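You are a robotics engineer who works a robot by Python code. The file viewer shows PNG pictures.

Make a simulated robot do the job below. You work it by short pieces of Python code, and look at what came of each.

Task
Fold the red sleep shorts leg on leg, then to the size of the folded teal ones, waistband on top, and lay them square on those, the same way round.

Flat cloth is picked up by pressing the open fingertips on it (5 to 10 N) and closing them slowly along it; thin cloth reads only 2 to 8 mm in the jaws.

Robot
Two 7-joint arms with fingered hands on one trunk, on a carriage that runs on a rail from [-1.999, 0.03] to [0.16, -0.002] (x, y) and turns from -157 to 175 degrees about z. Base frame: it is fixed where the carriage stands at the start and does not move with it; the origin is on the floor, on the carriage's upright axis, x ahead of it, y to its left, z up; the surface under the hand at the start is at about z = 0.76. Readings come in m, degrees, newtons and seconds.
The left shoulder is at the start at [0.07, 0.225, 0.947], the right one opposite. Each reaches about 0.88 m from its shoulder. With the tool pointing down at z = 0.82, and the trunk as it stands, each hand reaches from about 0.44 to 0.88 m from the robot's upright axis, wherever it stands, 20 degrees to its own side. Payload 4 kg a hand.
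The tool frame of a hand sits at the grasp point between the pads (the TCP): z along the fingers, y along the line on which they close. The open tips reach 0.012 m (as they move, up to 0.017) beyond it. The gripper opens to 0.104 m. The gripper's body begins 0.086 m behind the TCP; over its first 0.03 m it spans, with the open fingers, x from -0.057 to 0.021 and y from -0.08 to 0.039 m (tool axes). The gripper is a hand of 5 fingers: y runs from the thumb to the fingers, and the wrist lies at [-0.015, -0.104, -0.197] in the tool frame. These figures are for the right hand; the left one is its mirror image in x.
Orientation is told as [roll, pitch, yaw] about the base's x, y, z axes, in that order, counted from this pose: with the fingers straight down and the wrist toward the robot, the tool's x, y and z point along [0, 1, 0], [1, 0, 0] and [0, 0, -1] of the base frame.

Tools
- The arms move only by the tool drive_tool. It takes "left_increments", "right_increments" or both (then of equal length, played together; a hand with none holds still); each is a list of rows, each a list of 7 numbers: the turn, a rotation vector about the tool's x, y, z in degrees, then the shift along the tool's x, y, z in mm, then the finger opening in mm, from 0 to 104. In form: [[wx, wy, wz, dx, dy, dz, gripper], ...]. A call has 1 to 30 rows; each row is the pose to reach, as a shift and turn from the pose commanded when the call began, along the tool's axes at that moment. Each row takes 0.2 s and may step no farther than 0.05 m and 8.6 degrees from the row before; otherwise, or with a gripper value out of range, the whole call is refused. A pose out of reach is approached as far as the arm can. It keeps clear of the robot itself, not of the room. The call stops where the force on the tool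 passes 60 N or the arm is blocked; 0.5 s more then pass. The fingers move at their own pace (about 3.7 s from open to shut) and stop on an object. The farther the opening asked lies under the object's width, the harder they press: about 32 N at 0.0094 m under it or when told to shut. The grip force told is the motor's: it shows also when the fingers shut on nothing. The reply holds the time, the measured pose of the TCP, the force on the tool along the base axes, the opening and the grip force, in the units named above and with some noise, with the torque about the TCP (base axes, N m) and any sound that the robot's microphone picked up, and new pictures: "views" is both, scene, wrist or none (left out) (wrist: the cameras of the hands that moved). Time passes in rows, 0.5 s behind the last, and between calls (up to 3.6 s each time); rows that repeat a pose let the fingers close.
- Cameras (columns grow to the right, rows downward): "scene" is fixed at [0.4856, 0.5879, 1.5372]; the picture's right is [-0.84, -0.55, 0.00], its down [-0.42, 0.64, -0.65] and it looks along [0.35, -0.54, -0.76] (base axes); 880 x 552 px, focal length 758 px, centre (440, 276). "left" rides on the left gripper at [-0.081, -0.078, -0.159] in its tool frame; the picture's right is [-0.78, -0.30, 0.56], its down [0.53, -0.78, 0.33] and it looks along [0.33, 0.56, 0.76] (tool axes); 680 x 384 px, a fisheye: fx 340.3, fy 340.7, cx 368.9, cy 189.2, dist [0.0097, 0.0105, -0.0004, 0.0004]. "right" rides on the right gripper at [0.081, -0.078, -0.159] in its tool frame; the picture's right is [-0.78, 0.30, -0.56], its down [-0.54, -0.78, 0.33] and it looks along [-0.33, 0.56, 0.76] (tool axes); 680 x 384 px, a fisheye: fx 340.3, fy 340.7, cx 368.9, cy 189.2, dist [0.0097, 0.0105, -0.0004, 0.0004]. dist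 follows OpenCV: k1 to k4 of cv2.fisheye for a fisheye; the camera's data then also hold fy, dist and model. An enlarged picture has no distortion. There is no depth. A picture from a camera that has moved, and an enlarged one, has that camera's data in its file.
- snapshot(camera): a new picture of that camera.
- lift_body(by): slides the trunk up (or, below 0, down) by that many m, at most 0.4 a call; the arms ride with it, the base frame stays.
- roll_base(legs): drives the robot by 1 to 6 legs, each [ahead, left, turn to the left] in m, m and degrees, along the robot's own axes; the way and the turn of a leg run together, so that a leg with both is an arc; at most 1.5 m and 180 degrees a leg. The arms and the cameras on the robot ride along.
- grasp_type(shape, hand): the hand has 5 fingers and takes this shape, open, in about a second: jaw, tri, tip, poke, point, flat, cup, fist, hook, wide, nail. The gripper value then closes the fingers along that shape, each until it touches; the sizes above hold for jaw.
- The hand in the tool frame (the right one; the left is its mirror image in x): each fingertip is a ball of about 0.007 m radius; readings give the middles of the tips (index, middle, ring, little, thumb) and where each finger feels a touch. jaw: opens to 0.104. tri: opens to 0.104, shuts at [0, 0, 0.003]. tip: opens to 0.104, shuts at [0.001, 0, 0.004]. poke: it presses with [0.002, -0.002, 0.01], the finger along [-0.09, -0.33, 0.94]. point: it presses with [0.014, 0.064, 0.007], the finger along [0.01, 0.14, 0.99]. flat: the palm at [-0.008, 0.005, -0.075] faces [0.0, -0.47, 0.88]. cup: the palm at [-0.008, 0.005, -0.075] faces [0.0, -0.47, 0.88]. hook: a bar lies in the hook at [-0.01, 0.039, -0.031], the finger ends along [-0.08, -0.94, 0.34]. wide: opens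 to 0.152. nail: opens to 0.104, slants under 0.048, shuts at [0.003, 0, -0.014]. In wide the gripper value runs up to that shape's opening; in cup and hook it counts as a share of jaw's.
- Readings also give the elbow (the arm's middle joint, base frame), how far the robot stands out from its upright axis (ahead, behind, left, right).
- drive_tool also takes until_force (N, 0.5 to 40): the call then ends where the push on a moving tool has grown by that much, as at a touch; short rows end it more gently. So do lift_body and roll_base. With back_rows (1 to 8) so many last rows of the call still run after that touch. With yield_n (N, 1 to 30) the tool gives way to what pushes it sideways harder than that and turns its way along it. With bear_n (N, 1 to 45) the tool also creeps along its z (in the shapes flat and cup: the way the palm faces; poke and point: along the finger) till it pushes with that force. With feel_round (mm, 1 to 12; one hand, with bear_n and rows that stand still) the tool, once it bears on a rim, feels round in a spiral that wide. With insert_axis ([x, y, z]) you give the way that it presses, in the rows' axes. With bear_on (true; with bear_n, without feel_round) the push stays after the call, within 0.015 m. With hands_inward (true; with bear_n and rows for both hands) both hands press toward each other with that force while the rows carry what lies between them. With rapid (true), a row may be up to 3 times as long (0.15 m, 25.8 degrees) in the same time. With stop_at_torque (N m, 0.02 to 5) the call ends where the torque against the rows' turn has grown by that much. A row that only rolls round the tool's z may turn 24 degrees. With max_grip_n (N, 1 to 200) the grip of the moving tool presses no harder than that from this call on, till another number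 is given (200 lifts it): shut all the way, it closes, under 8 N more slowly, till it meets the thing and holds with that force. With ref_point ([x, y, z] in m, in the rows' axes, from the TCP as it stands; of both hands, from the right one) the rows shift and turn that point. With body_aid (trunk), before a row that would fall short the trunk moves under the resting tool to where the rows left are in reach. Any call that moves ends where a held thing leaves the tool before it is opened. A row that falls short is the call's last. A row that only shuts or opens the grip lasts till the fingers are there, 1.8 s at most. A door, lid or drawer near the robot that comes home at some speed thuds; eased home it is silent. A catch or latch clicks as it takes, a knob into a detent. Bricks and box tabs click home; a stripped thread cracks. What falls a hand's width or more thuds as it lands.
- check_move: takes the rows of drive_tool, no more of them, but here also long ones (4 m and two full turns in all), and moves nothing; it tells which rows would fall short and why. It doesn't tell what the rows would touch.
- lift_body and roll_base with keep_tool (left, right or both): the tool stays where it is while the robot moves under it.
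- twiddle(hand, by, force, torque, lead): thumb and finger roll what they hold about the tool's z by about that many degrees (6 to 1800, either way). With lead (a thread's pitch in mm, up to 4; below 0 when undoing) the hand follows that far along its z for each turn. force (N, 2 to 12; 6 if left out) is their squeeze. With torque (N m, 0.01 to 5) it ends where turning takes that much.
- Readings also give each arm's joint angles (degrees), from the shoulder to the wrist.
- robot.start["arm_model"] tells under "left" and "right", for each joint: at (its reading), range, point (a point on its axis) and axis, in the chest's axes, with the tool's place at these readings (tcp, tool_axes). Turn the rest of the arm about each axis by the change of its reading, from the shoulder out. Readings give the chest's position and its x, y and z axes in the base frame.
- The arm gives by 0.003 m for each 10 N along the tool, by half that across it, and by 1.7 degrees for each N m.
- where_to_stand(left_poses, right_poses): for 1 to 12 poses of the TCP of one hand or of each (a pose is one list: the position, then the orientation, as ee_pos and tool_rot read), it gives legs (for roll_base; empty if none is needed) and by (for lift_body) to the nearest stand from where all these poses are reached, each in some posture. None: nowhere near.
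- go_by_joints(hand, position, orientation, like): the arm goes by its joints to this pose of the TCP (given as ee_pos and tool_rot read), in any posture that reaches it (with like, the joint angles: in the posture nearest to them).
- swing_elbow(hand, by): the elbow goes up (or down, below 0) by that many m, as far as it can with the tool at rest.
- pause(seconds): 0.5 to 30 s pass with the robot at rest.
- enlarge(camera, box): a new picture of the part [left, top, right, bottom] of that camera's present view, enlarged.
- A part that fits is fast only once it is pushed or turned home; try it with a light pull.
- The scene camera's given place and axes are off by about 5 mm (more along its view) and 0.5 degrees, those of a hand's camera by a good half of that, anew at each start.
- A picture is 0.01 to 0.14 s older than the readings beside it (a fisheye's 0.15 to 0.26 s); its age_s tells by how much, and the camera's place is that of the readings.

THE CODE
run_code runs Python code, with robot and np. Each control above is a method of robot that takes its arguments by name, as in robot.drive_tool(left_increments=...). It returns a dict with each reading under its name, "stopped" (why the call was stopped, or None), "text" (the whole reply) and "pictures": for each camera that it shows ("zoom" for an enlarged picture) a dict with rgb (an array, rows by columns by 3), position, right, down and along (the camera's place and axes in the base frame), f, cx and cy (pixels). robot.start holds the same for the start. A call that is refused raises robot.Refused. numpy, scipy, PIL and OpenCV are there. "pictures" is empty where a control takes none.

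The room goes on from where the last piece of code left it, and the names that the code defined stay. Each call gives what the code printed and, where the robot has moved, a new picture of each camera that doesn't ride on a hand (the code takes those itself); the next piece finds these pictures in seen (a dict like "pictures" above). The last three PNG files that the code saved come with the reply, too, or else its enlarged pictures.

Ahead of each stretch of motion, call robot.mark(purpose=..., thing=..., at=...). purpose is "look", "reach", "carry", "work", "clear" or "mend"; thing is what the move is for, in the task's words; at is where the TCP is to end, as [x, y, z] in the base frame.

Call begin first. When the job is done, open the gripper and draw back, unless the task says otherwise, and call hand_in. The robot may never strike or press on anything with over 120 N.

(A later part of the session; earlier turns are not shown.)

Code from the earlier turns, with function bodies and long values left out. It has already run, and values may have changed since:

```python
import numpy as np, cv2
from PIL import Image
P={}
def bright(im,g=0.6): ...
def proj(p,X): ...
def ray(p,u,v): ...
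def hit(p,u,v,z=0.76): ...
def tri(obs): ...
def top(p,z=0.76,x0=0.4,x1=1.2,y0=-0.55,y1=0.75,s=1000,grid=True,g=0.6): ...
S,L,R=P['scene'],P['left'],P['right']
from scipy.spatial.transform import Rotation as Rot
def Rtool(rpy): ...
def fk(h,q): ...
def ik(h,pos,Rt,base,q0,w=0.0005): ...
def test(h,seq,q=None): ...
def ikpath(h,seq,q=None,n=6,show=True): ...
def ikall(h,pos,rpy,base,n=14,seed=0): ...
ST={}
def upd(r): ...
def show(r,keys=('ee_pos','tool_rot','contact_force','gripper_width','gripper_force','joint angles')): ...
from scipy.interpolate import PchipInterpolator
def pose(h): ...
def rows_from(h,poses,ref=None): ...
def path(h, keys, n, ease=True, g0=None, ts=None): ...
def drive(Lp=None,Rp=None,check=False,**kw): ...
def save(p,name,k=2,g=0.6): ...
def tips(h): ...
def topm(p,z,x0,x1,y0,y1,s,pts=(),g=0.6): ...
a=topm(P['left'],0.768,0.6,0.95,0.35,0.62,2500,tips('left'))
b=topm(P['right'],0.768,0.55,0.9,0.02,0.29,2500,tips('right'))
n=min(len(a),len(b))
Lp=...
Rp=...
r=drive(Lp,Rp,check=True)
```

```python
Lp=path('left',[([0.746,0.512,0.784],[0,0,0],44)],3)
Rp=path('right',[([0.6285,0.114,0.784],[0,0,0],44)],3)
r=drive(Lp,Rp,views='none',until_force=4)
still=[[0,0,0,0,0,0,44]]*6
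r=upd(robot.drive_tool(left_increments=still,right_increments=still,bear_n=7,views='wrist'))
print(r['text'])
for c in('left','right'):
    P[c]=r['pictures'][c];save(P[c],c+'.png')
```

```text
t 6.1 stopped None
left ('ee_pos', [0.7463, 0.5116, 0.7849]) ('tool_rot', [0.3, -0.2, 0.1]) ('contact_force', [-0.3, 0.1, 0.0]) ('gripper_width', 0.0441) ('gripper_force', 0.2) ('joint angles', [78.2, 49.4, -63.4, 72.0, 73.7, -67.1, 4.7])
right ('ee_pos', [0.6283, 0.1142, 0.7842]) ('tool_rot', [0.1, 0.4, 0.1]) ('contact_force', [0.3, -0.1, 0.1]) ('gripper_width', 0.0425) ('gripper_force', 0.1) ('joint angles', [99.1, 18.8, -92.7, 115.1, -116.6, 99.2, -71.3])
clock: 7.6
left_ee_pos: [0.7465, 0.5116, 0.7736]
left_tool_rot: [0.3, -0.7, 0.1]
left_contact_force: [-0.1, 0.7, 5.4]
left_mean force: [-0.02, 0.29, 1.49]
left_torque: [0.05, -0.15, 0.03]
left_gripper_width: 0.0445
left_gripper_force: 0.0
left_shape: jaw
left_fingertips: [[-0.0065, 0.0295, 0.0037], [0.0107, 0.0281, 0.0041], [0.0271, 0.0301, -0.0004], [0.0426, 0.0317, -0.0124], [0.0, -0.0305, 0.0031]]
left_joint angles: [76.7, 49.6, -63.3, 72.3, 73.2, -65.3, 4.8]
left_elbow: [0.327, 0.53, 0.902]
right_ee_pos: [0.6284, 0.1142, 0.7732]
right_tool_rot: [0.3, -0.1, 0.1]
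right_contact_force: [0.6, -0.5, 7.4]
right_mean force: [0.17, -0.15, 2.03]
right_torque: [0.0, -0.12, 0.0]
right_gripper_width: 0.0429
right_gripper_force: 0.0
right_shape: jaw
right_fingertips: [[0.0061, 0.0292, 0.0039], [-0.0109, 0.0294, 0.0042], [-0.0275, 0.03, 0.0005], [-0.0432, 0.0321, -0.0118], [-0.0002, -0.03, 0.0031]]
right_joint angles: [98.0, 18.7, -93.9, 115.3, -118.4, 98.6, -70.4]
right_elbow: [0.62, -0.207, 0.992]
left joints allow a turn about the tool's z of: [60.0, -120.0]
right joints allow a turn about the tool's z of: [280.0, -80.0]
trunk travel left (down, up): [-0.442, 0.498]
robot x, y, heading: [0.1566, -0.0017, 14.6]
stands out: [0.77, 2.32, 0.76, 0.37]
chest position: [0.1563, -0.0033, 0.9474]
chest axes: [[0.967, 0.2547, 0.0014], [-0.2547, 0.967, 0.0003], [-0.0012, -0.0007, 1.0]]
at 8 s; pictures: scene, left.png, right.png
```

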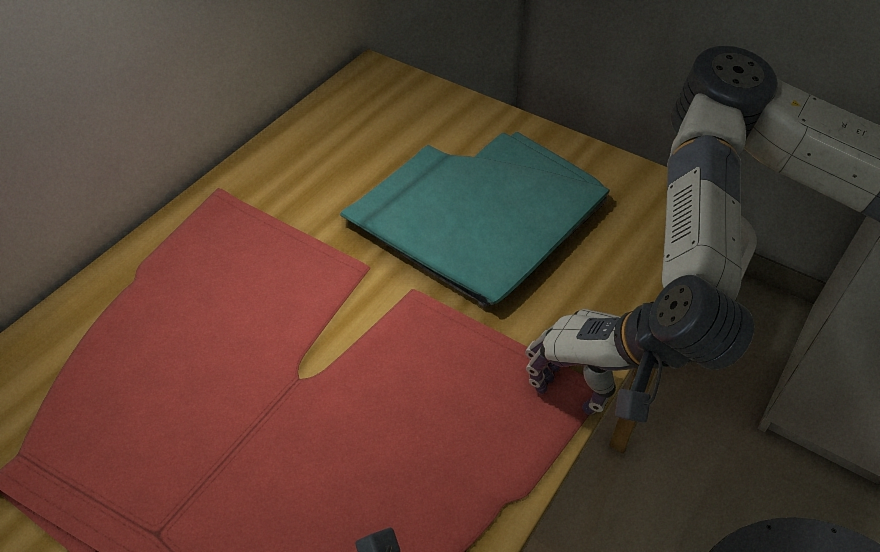

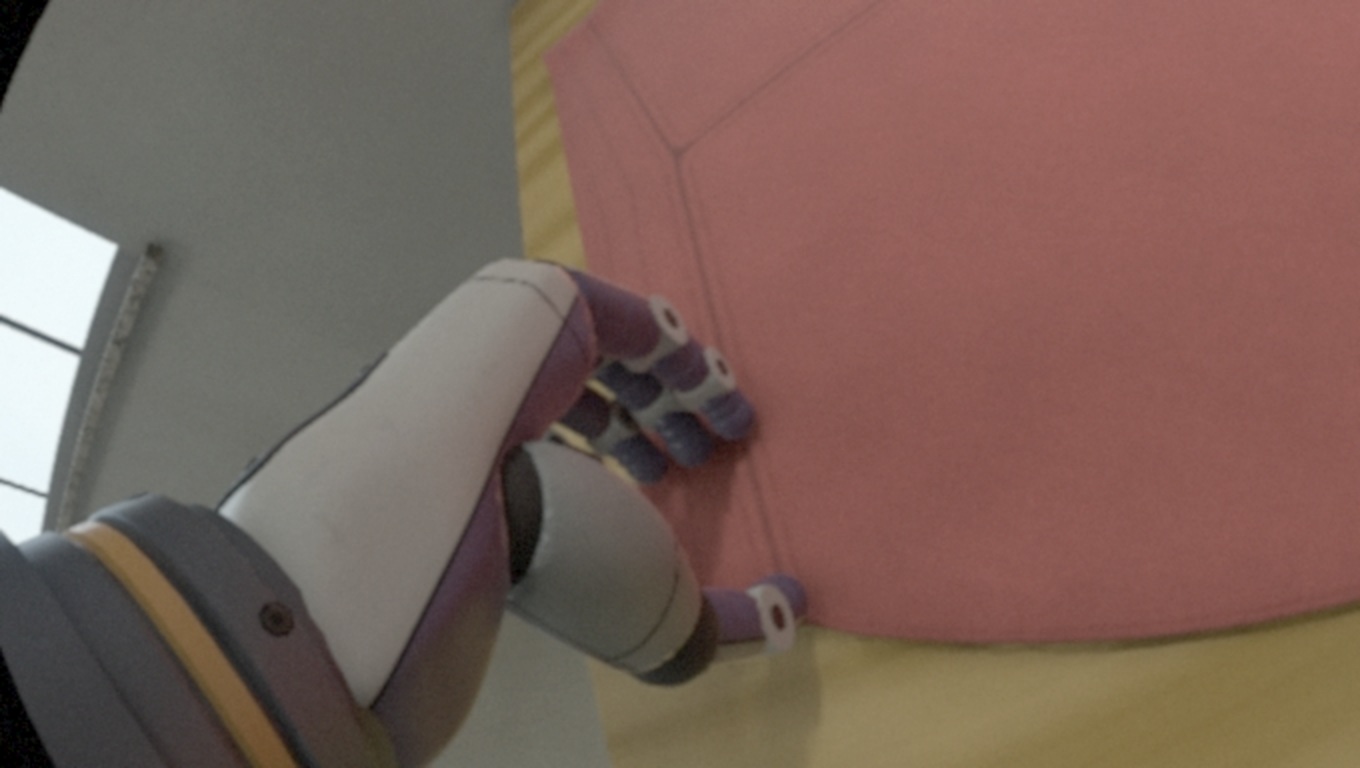

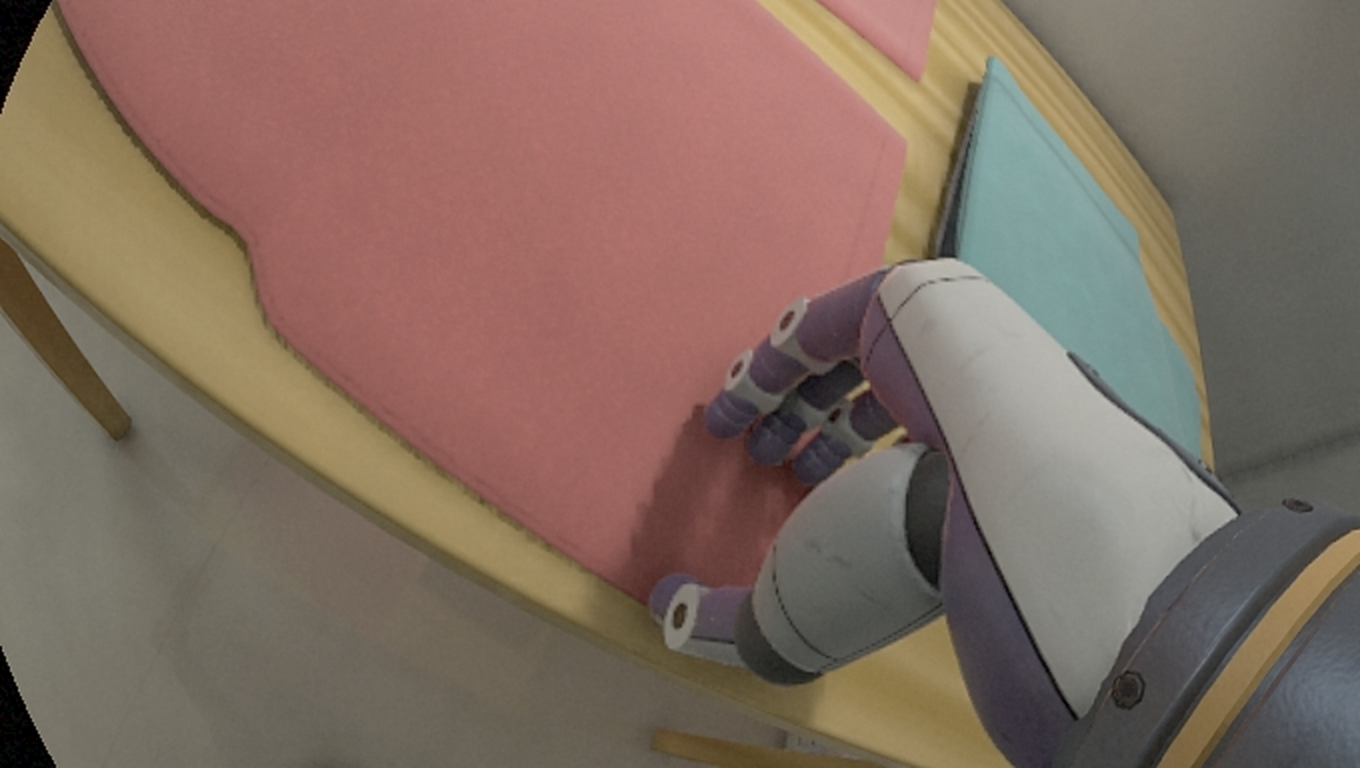

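```python
rows=[[0,0,0,0,0,0,g] for g in (40,36,32,28,24,20,16,12,8,4,0,0,0)]
r=upd(robot.drive_tool(left_increments=rows,right_increments=rows,bear_n=7,views='wrist'))
print(r['text'])
for c in('left','right'):
    P[c]=r['pictures'][c];save(P[c],c+'.png')
```

```text
clock: 11.0
left_ee_pos: [0.7466, 0.5117, 0.7738]
left_tool_rot: [0.3, -0.9, 0.1]
left_contact_force: [0.9, 1.8, 8.1]
left_mean force: [1.17, -0.88, 6.87]
left_torque: [-0.01, -0.15, 0.01]
left_gripper_width: 0.0062
left_gripper_force: 32.1
left_shape: jaw
left_fingertips: [[-0.0074, 0.0116, 0.0036], [0.0115, 0.0096, 0.003], [0.0273, 0.0061, 0.0013], [0.0421, 0.0081, -0.0118], [-0.0049, -0.0018, -0.0002]]
left_joint angles: [76.6, 49.6, -63.2, 72.2, 73.2, -65.2, 4.7]
left_elbow: [0.327, 0.53, 0.902]
right_ee_pos: [0.6284, 0.1136, 0.7738]
right_tool_rot: [0.2, -0.1, 0.1]
right_contact_force: [0.6, -1.1, 8.4]
right_mean force: [1.62, 0.3, 7.14]
right_torque: [-0.01, -0.08, -0.02]
right_gripper_width: 0.0062
right_gripper_force: 32.3
right_shape: jaw
right_fingertips: [[0.0085, 0.0136, 0.0037], [-0.0107, 0.0098, 0.0025], [-0.0275, 0.0064, 0.0006], [-0.0421, 0.008, -0.0117], [0.0039, -0.0015, 0.0002]]
right_joint angles: [98.1, 18.8, -93.8, 115.3, -118.3, 98.6, -70.5]
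right_elbow: [0.62, -0.207, 0.992]
left joints allow a turn about the tool's z of: [60.0, -120.0]
right joints allow a turn about the tool's z of: [280.0, -80.0]
trunk travel left (down, up): [-0.442, 0.498]
robot x, y, heading: [0.1566, -0.0017, 14.6]
stands out: [0.75, 2.32, 0.76, 0.37]
chest position: [0.156, -0.0035, 0.9472]
chest axes: [[0.967, 0.2548, 0.0018], [-0.2548, 0.967, 0.0005], [-0.0016, -0.001, 1.0]]
at 11 s; pictures: scene, left.png, right.png
```

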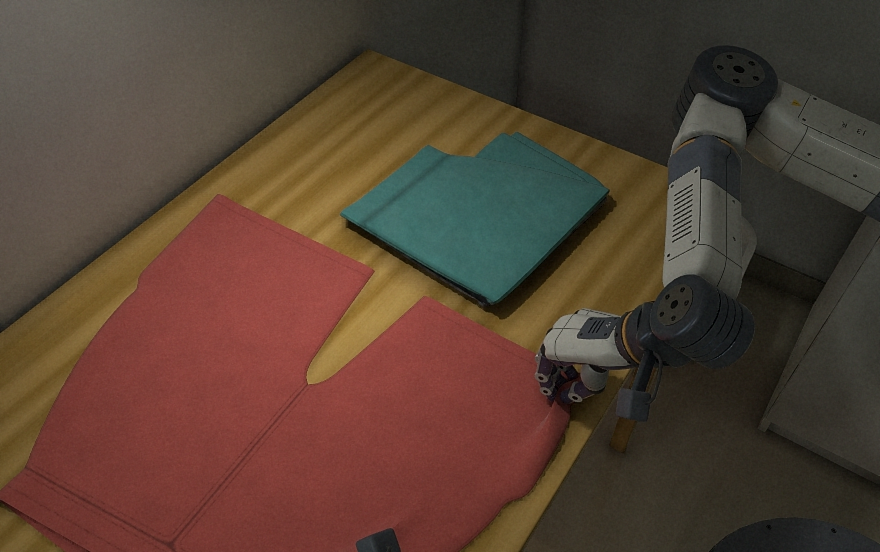

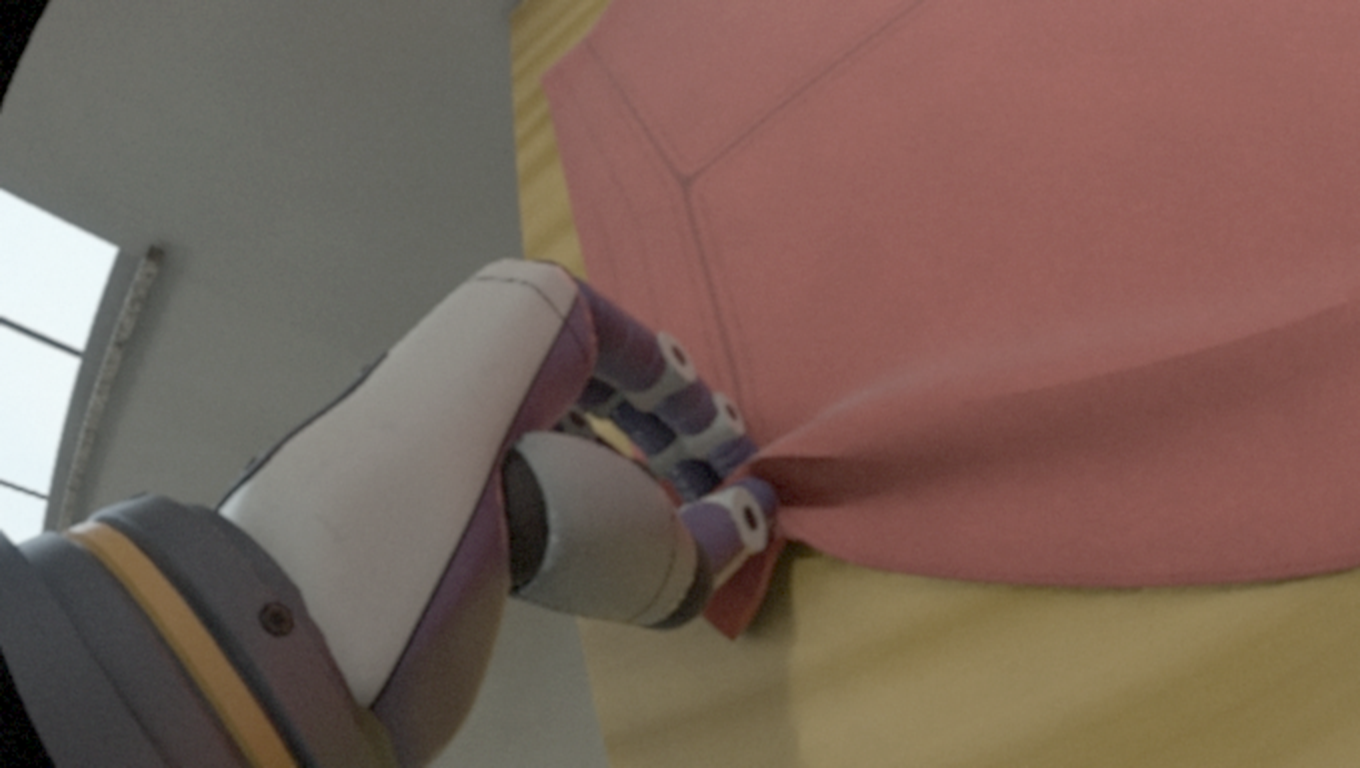

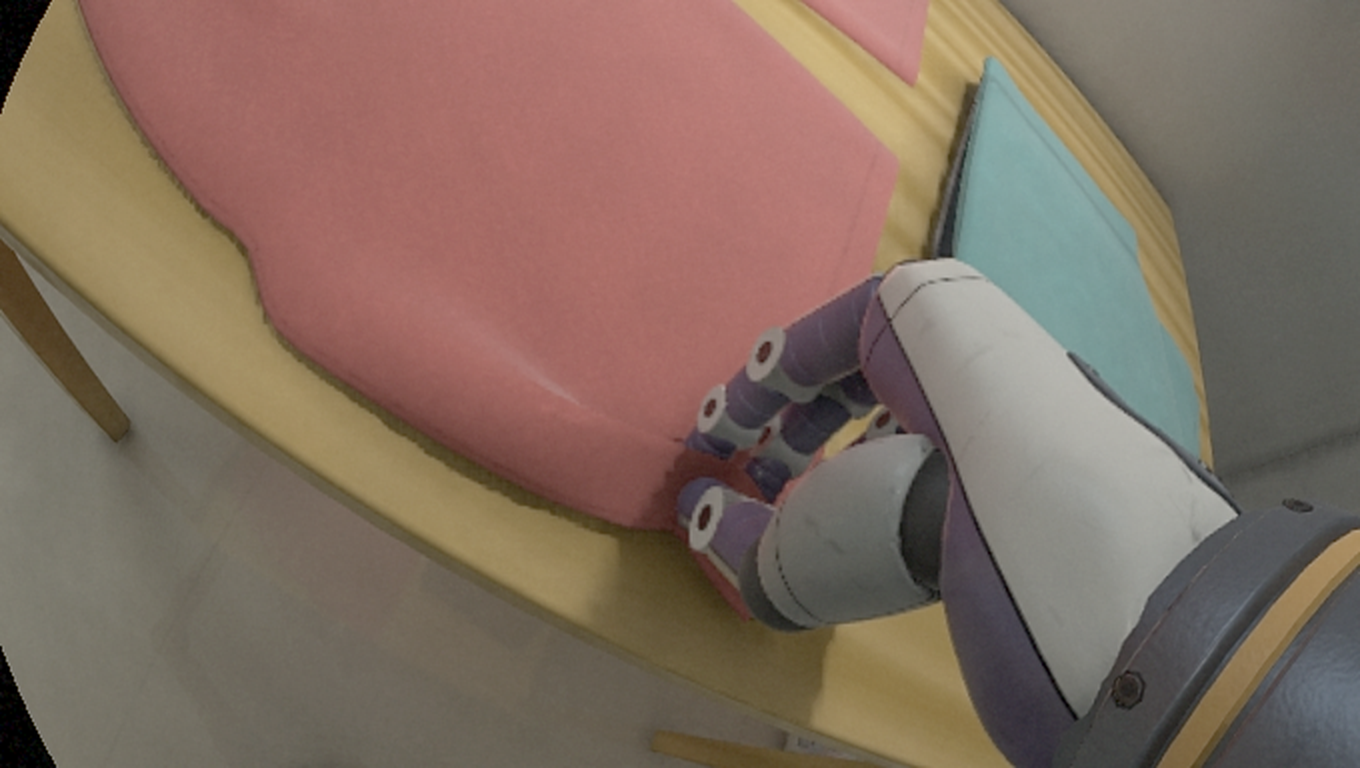

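```python
def redmask(im):
    im=im.astype(float);s=im.sum(-1)+1e-6
    return ((im[...,0]/s>0.42)&(im[...,1]/s<0.30)&(im[...,2]/s>0.2))
def scene_top(name='a.png',z=0.767,x0=0.5,x1=1.3,y0=-0.4,y1=0.65,s=1300,pts=None):
    p=robot.snapshot(camera='scene')['pictures']['scene'];P['scene']=p
    im=topm(p,z,x0,x1,y0,y1,s,pts if pts is not None else [pose('left')[0],pose('right')[0]])
    Image.fromarray(im).save(name);return p
scene_top()
```

```text
at 11 s; pictures: a.png
```

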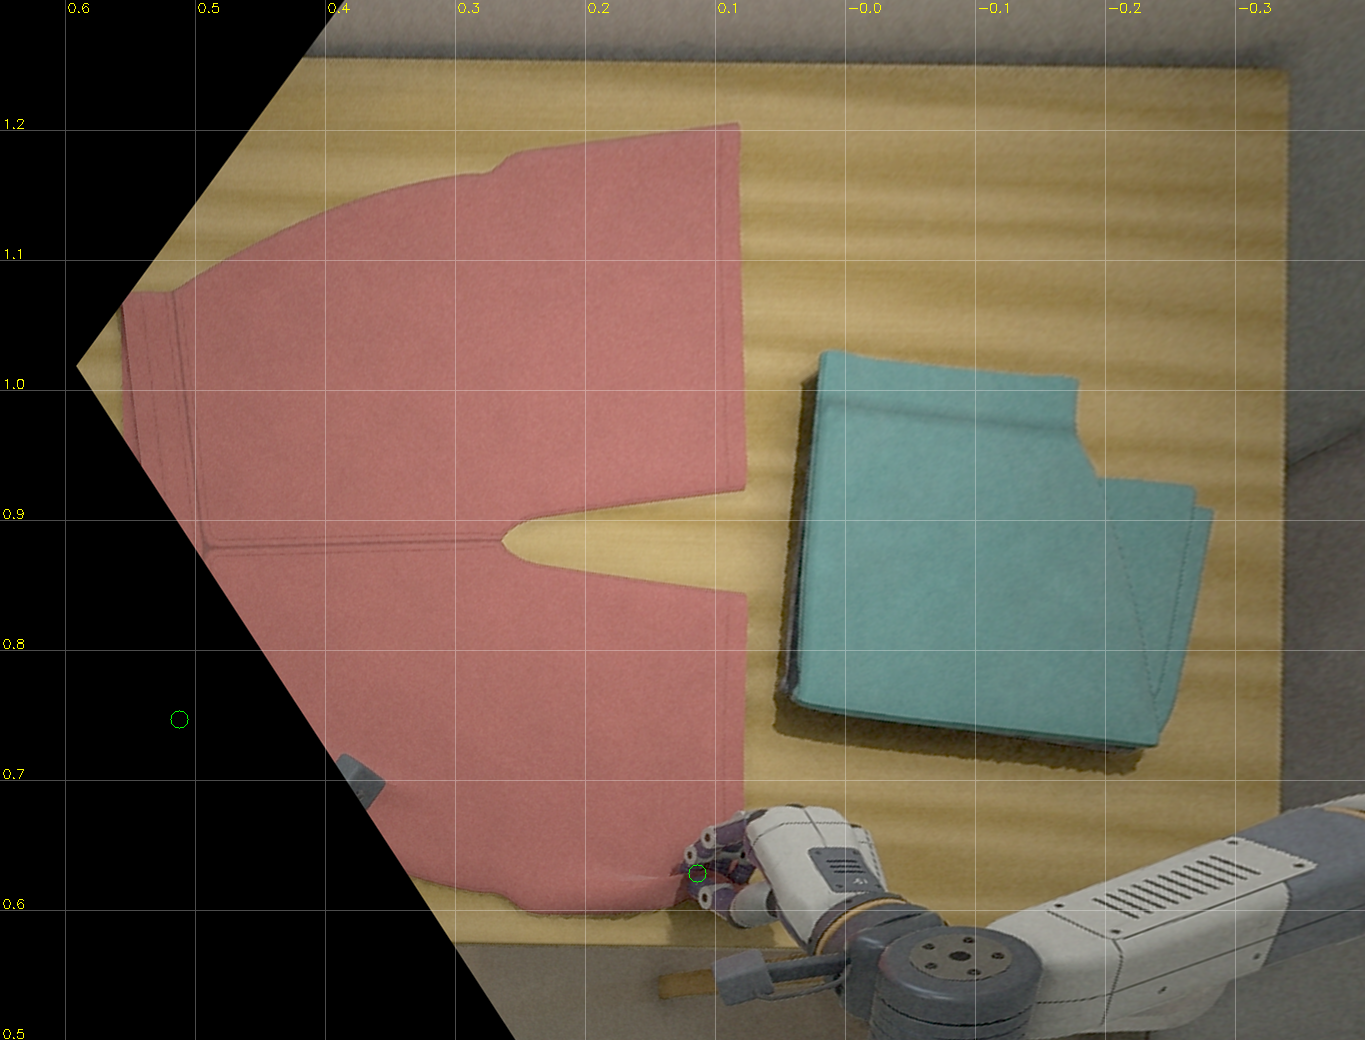

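```python
Lp=path('left',[([0.735,0.512,0.790],[0,0,0],0),([0.505,0.512,0.815],[0,0,0],0)],20)
Rp=path('right',[([0.615,0.114,0.795],[0,0,0],0),([0.385,0.114,0.85],[0,0,0],0)],20)
drive(Lp,Rp,check=True)
robot.mark(purpose='work',thing='red sleep shorts: draw them within reach for the leg-on-leg fold',at=[0.39,0.114,0.85])
Lp=path('left',[([0.738,0.512,0.788],[0,0,0],0),([0.635,0.512,0.802],[0,0,0],0)],10)
Rp=path('right',[([0.618,0.114,0.792],[0,0,0],0),([0.512,0.114,0.815],[0,0,0],0)],10)
r=drive(Lp,Rp,views='wrist')
for c in('left','right'):
    P[c]=r['pictures'][c];save(P[c],c+'.png')
scene_top(x0=0.4,x1=1.25);
```

```text
right hand would fall short: row 18, 19, 20 (row 18: the arm would meet the robot's body; short by 0.011 m and 0.0 degrees; the last pose is in reach with the trunk moved by -0.05 m; with body_aid the robot looks for a place from which the rows are in reach)
left fingertips at the last pose, as now bent (base frame): [[0.517, 0.506, 0.807], [0.514, 0.524, 0.808], [0.511, 0.54, 0.81], [0.513, 0.555, 0.823], [0.503, 0.508, 0.811]]
right fingertips at the last pose, as now bent (base frame): [[0.398, 0.124, 0.843], [0.394, 0.104, 0.844], [0.391, 0.088, 0.846], [0.393, 0.073, 0.859], [0.383, 0.119, 0.847]]
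t 13.6 stopped None
left ('ee_pos', [0.6349, 0.5118, 0.7969]) ('tool_rot', [-0.1, 0.6, -0.4]) ('contact_force', [0.0, -0.8, 0.0]) ('gripper_width', 0.0023) ('gripper_force', 32.1) ('joint angles', [73.1, 68.0, -60.0, 95.9, 78.5, -68.9, 11.0])
right ('ee_pos', [0.5121, 0.115, 0.812]) ('tool_rot', [-0.1, 0.5, -0.4]) ('contact_force', [1.2, 1.4, -0.4]) ('gripper_width', 0.0051) ('gripper_force', 32.0) ('joint angles', [114.4, 8.5, -95.1, 126.2, -98.5, 99.0, -49.4])
at 14 s; pictures: scene, left.png, right.png, a.png
```

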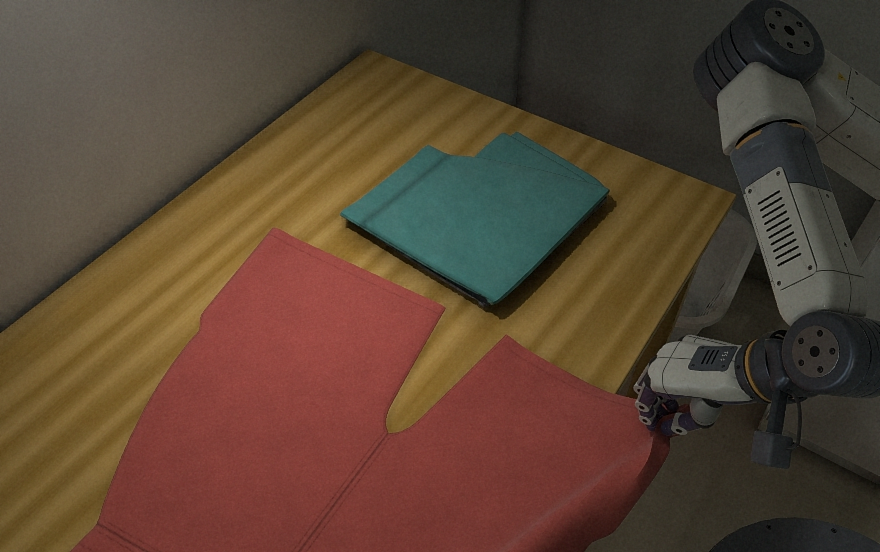

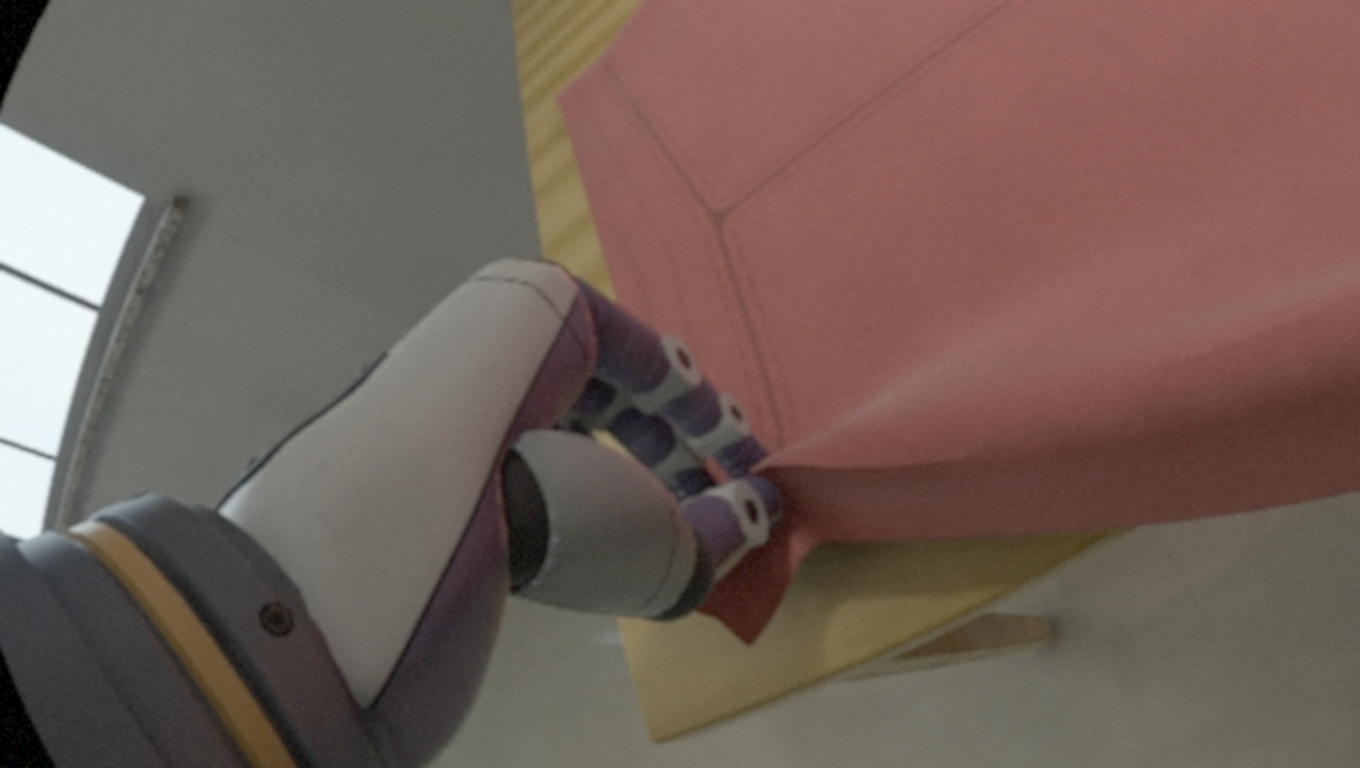

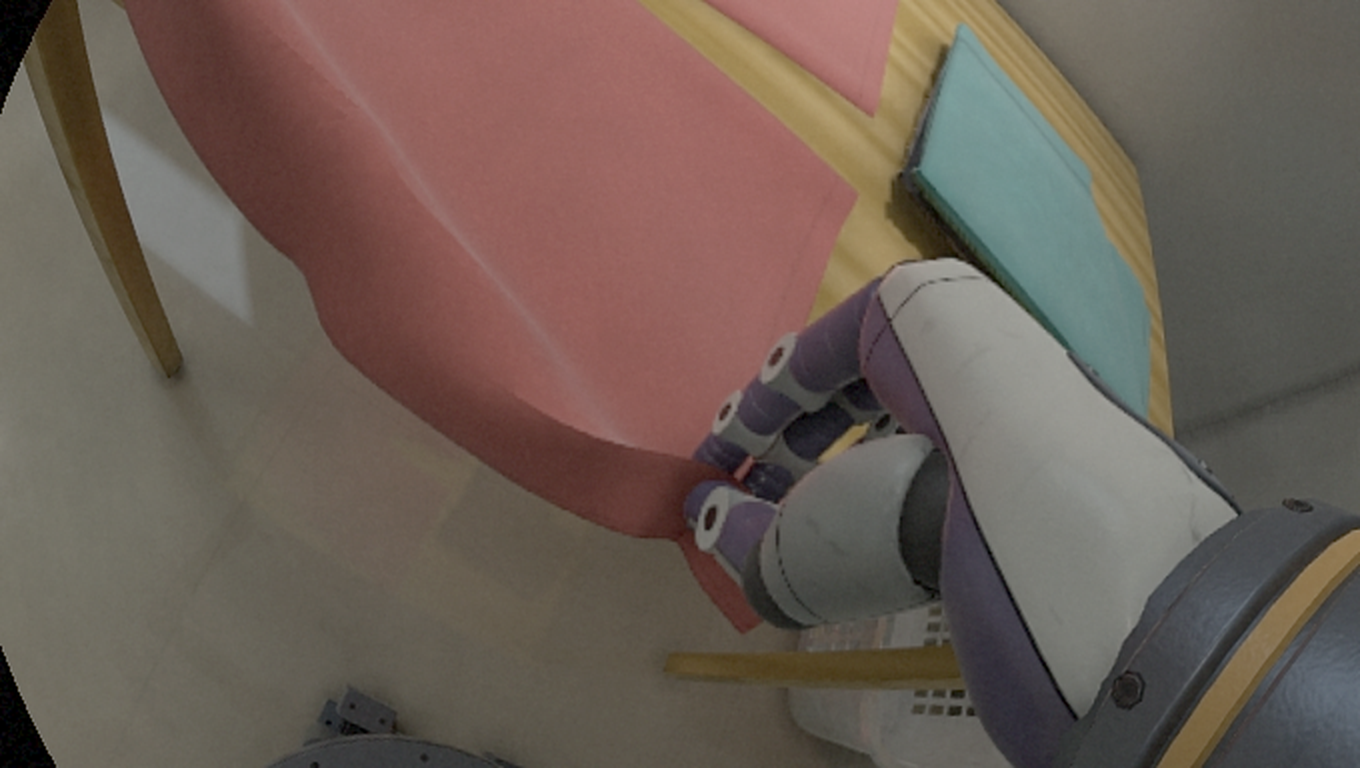

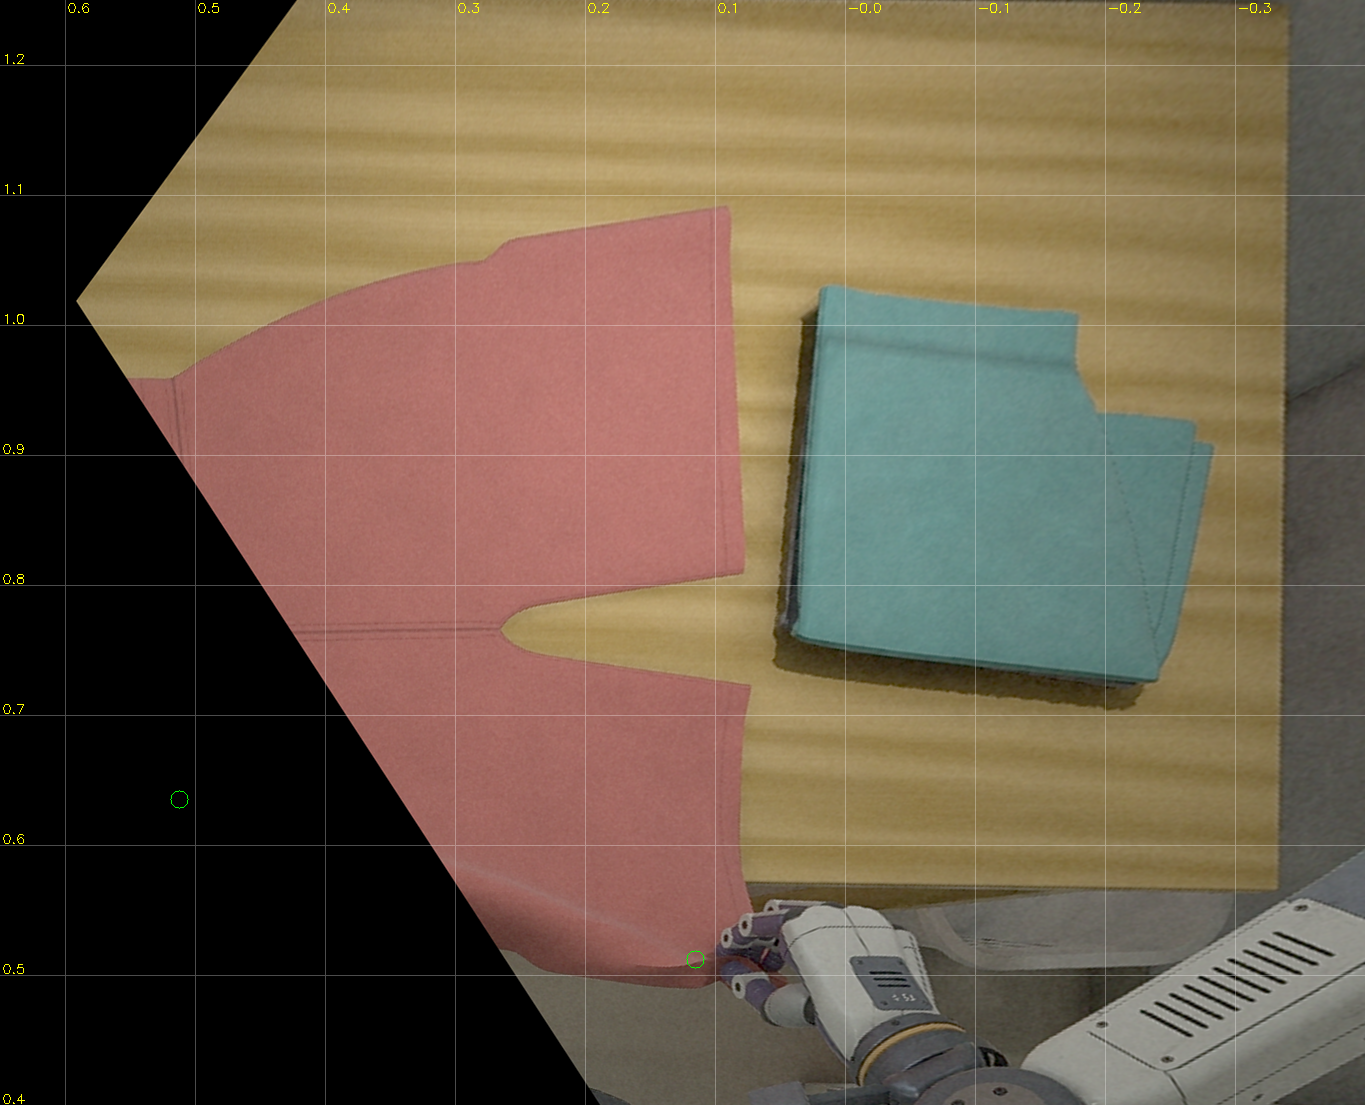

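```python
Lp=path('left',[([0.517,0.512,0.815],[0,0,0],0)],11)
Rp=path('right',[([0.46,0.114,0.835],[0,2,0],0),([0.408,0.114,0.868],[0,5,0],0)],11)
c=drive(Lp,Rp,check=True)
if 'every row' in c['text']:
    r=drive(Lp,Rp,views='wrist')
    for c in('left','right'):
        P[c]=r['pictures'][c];save(P[c],c+'.png')
    scene_top(x0=0.4,x1=1.25);
```

```text
every row is in reach
left fingertips at the last pose, as now bent (base frame): [[0.53, 0.508, 0.81], [0.524, 0.525, 0.812], [0.52, 0.54, 0.815], [0.522, 0.555, 0.827], [0.516, 0.509, 0.815]]
right fingertips at the last pose, as now bent (base frame): [[0.422, 0.118, 0.862], [0.416, 0.102, 0.865], [0.413, 0.087, 0.866], [0.416, 0.072, 0.879], [0.407, 0.116, 0.867]]
t 16.9 stopped None
left ('ee_pos', [0.5173, 0.5119, 0.8147]) ('tool_rot', [-0.3, 0.2, 0.0]) ('contact_force', [-0.2, -0.8, -0.7]) ('gripper_width', 0.002) ('gripper_force', 32.2) ('joint angles', [69.4, 89.8, -57.5, 114.8, 88.2, -64.6, 11.8])
right ('ee_pos', [0.4082, 0.1136, 0.8669]) ('tool_rot', [0.2, 5.1, 0.2]) ('contact_force', [1.1, 0.8, -0.6]) ('gripper_width', 0.0051) ('gripper_force', 32.3) ('joint angles', [127.6, 1.4, -84.1, 127.6, -76.6, 96.9, -40.5])
at 17 s; pictures: scene, left.png, right.png, a.png
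```

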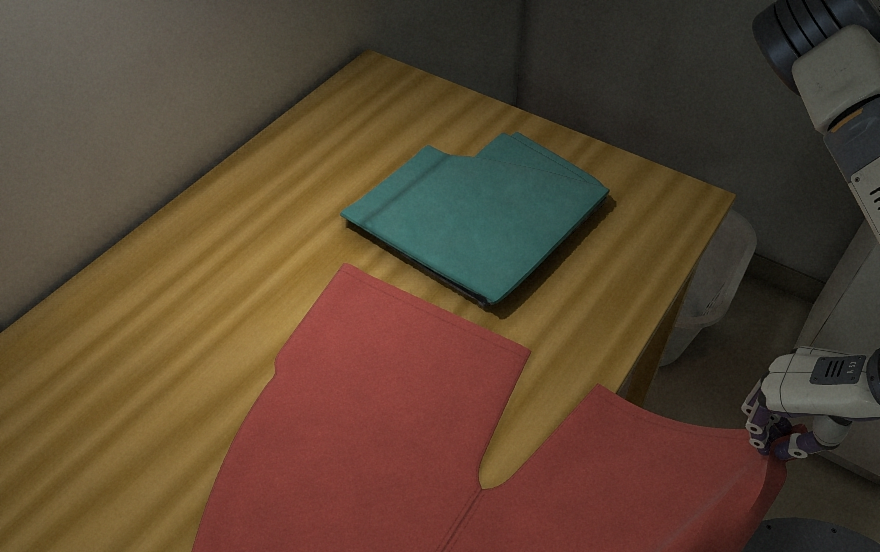

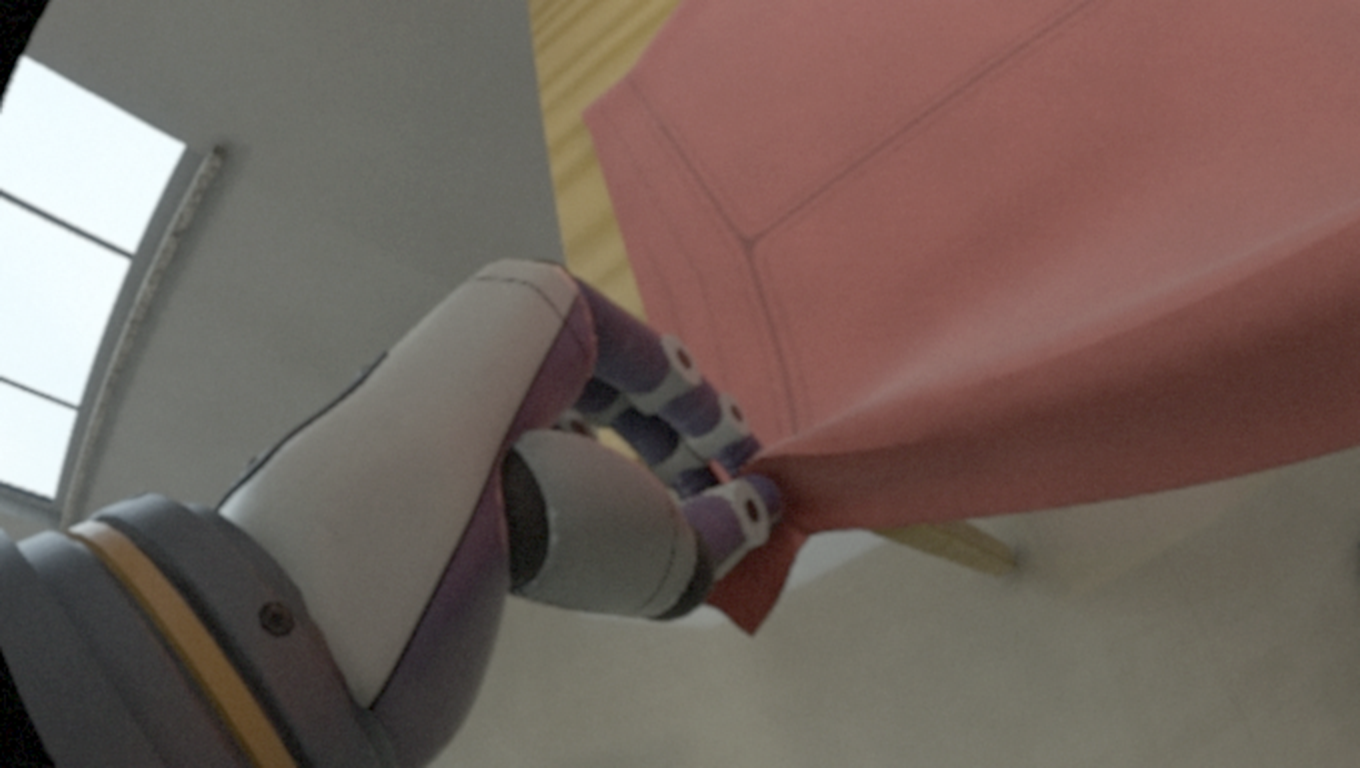

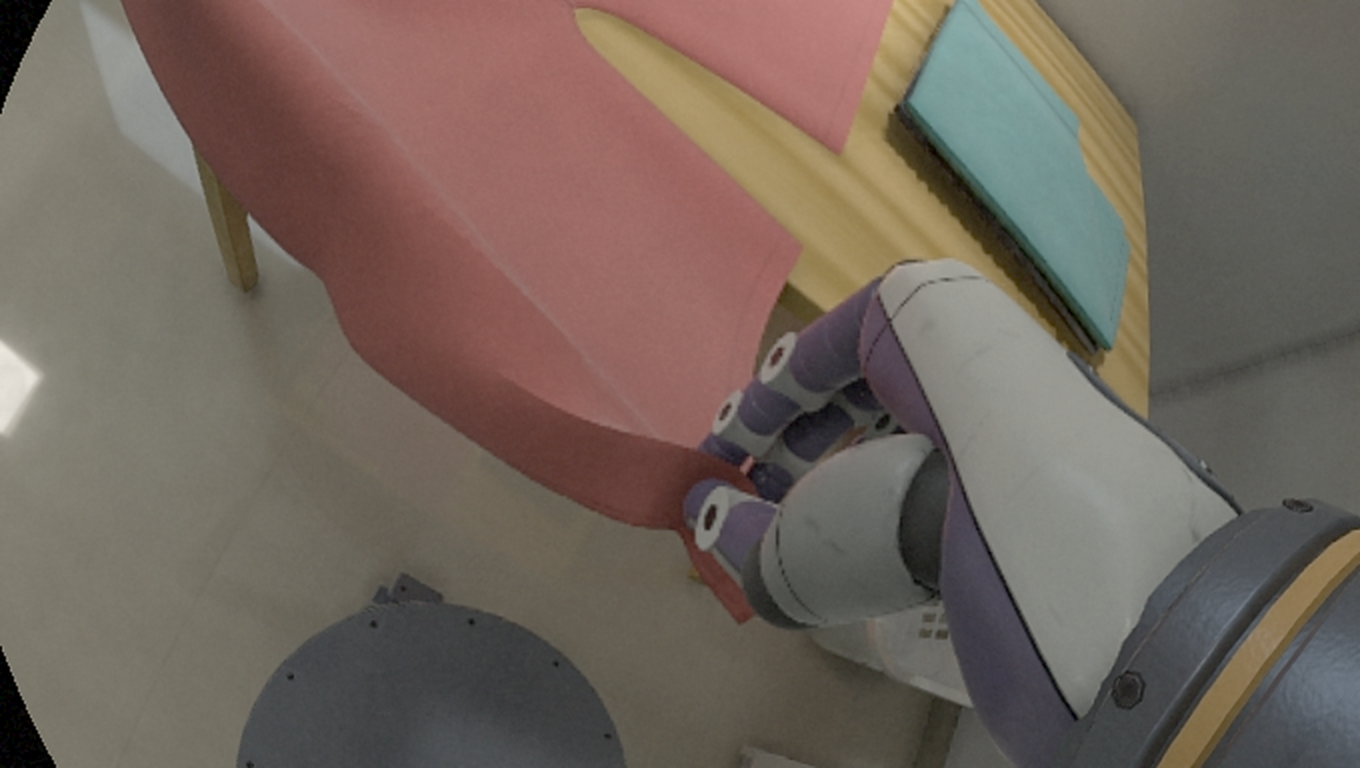

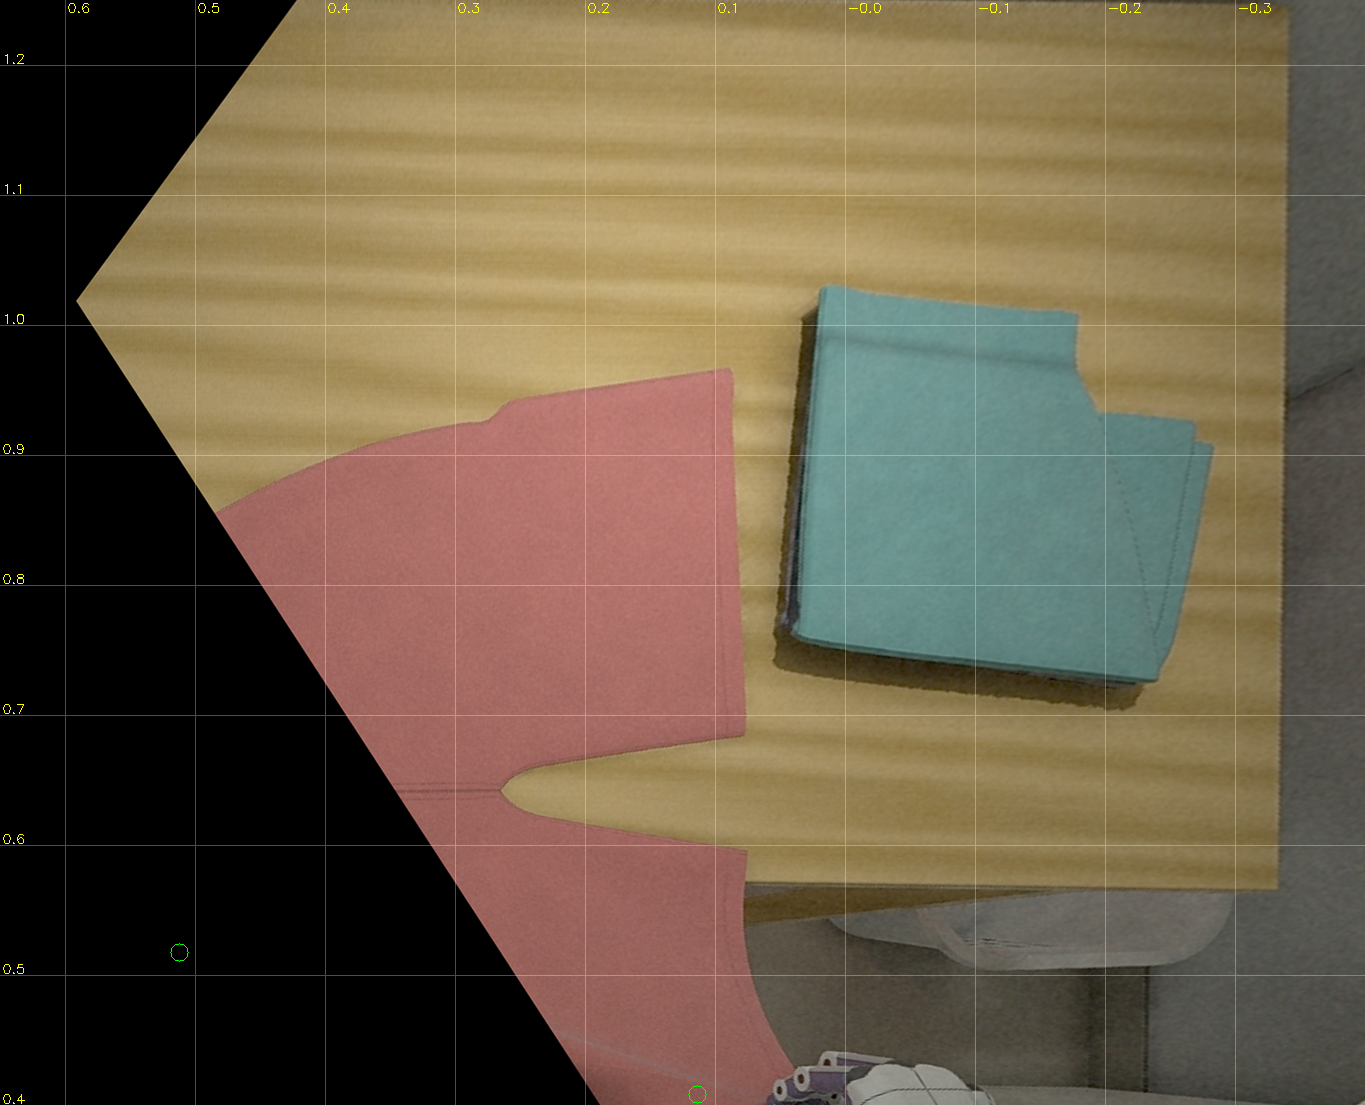

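```python
Image.fromarray(topm(P['left'],0.767,0.55,0.95,0.25,0.62,2200)).save('b.png')
xc=0.646;zc=0.768
def arc(h,rad,a1,y1,pit,n):
    p=np.array(ST[h+'_ee_pos']);r0=np.hypot(p[0]-xc,p[2]-zc);a0=np.arctan2(p[2]-zc,xc-p[0]);pi0=ST[h+'_tool_rot'][1]
    out=[]
    for t in np.arange(1,n+1)/n:
        t=0.5*t+0.5*(3*t**2-2*t**3)
        a=a0+(np.radians(a1)-a0)*t;rr=r0+(rad-r0)*min(1,3*t)
        out.append((np.array([xc-rr*np.cos(a),p[1]+(y1-p[1])*t,zc+rr*np.sin(a)]),Rtool([0,pi0+(pit-pi0)*t,0]),0))
    return out
Lp=arc('left',0.133,148,0.514,10,22);Rp=arc('right',0.252,155,0.124,10,22)
print(Lp[-1][0],Rp[-1][0])
c=drive(Lp,Rp,check=True)
if 'every row' in c['text']:
    robot.mark(purpose='work',thing='red sleep shorts: fold leg on leg',at=[0.91,0.126,0.79])
    r=drive(Lp,Rp,views='wrist')
    for c in('left','right'):
        P[c]=r['pictures'][c];save(P[c],c+'.png')
```

```text
[0.759 0.514 0.838] [0.874 0.124 0.874]
every row is in reach
left fingertips at the last pose, as now bent (base frame): [[0.771, 0.51, 0.832], [0.765, 0.526, 0.835], [0.762, 0.542, 0.839], [0.765, 0.558, 0.85], [0.758, 0.511, 0.839]]
right fingertips at the last pose, as now bent (base frame): [[0.887, 0.128, 0.87], [0.882, 0.112, 0.873], [0.879, 0.097, 0.874], [0.883, 0.082, 0.887], [0.873, 0.126, 0.876]]
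t 22.1 stopped None
left ('ee_pos', [0.7587, 0.5155, 0.8388]) ('tool_rot', [0.1, 9.8, 0.4]) ('contact_force', [-0.1, -0.2, -0.6]) ('gripper_width', 0.002) ('gripper_force', 32.7) ('joint angles', [87.5, 37.6, -60.6, 52.7, 72.1, -83.4, -3.2])
right ('ee_pos', [0.8745, 0.1246, 0.8757]) ('tool_rot', [-0.3, 9.5, 0.2]) ('contact_force', [0.0, 0.6, -0.5]) ('gripper_width', 0.0051) ('gripper_force', 31.6) ('joint angles', [107.4, 5.9, -100.0, 45.3, -94.3, 80.2, -125.9])
at 22 s; pictures: scene, b.png, left.png, right.png
```

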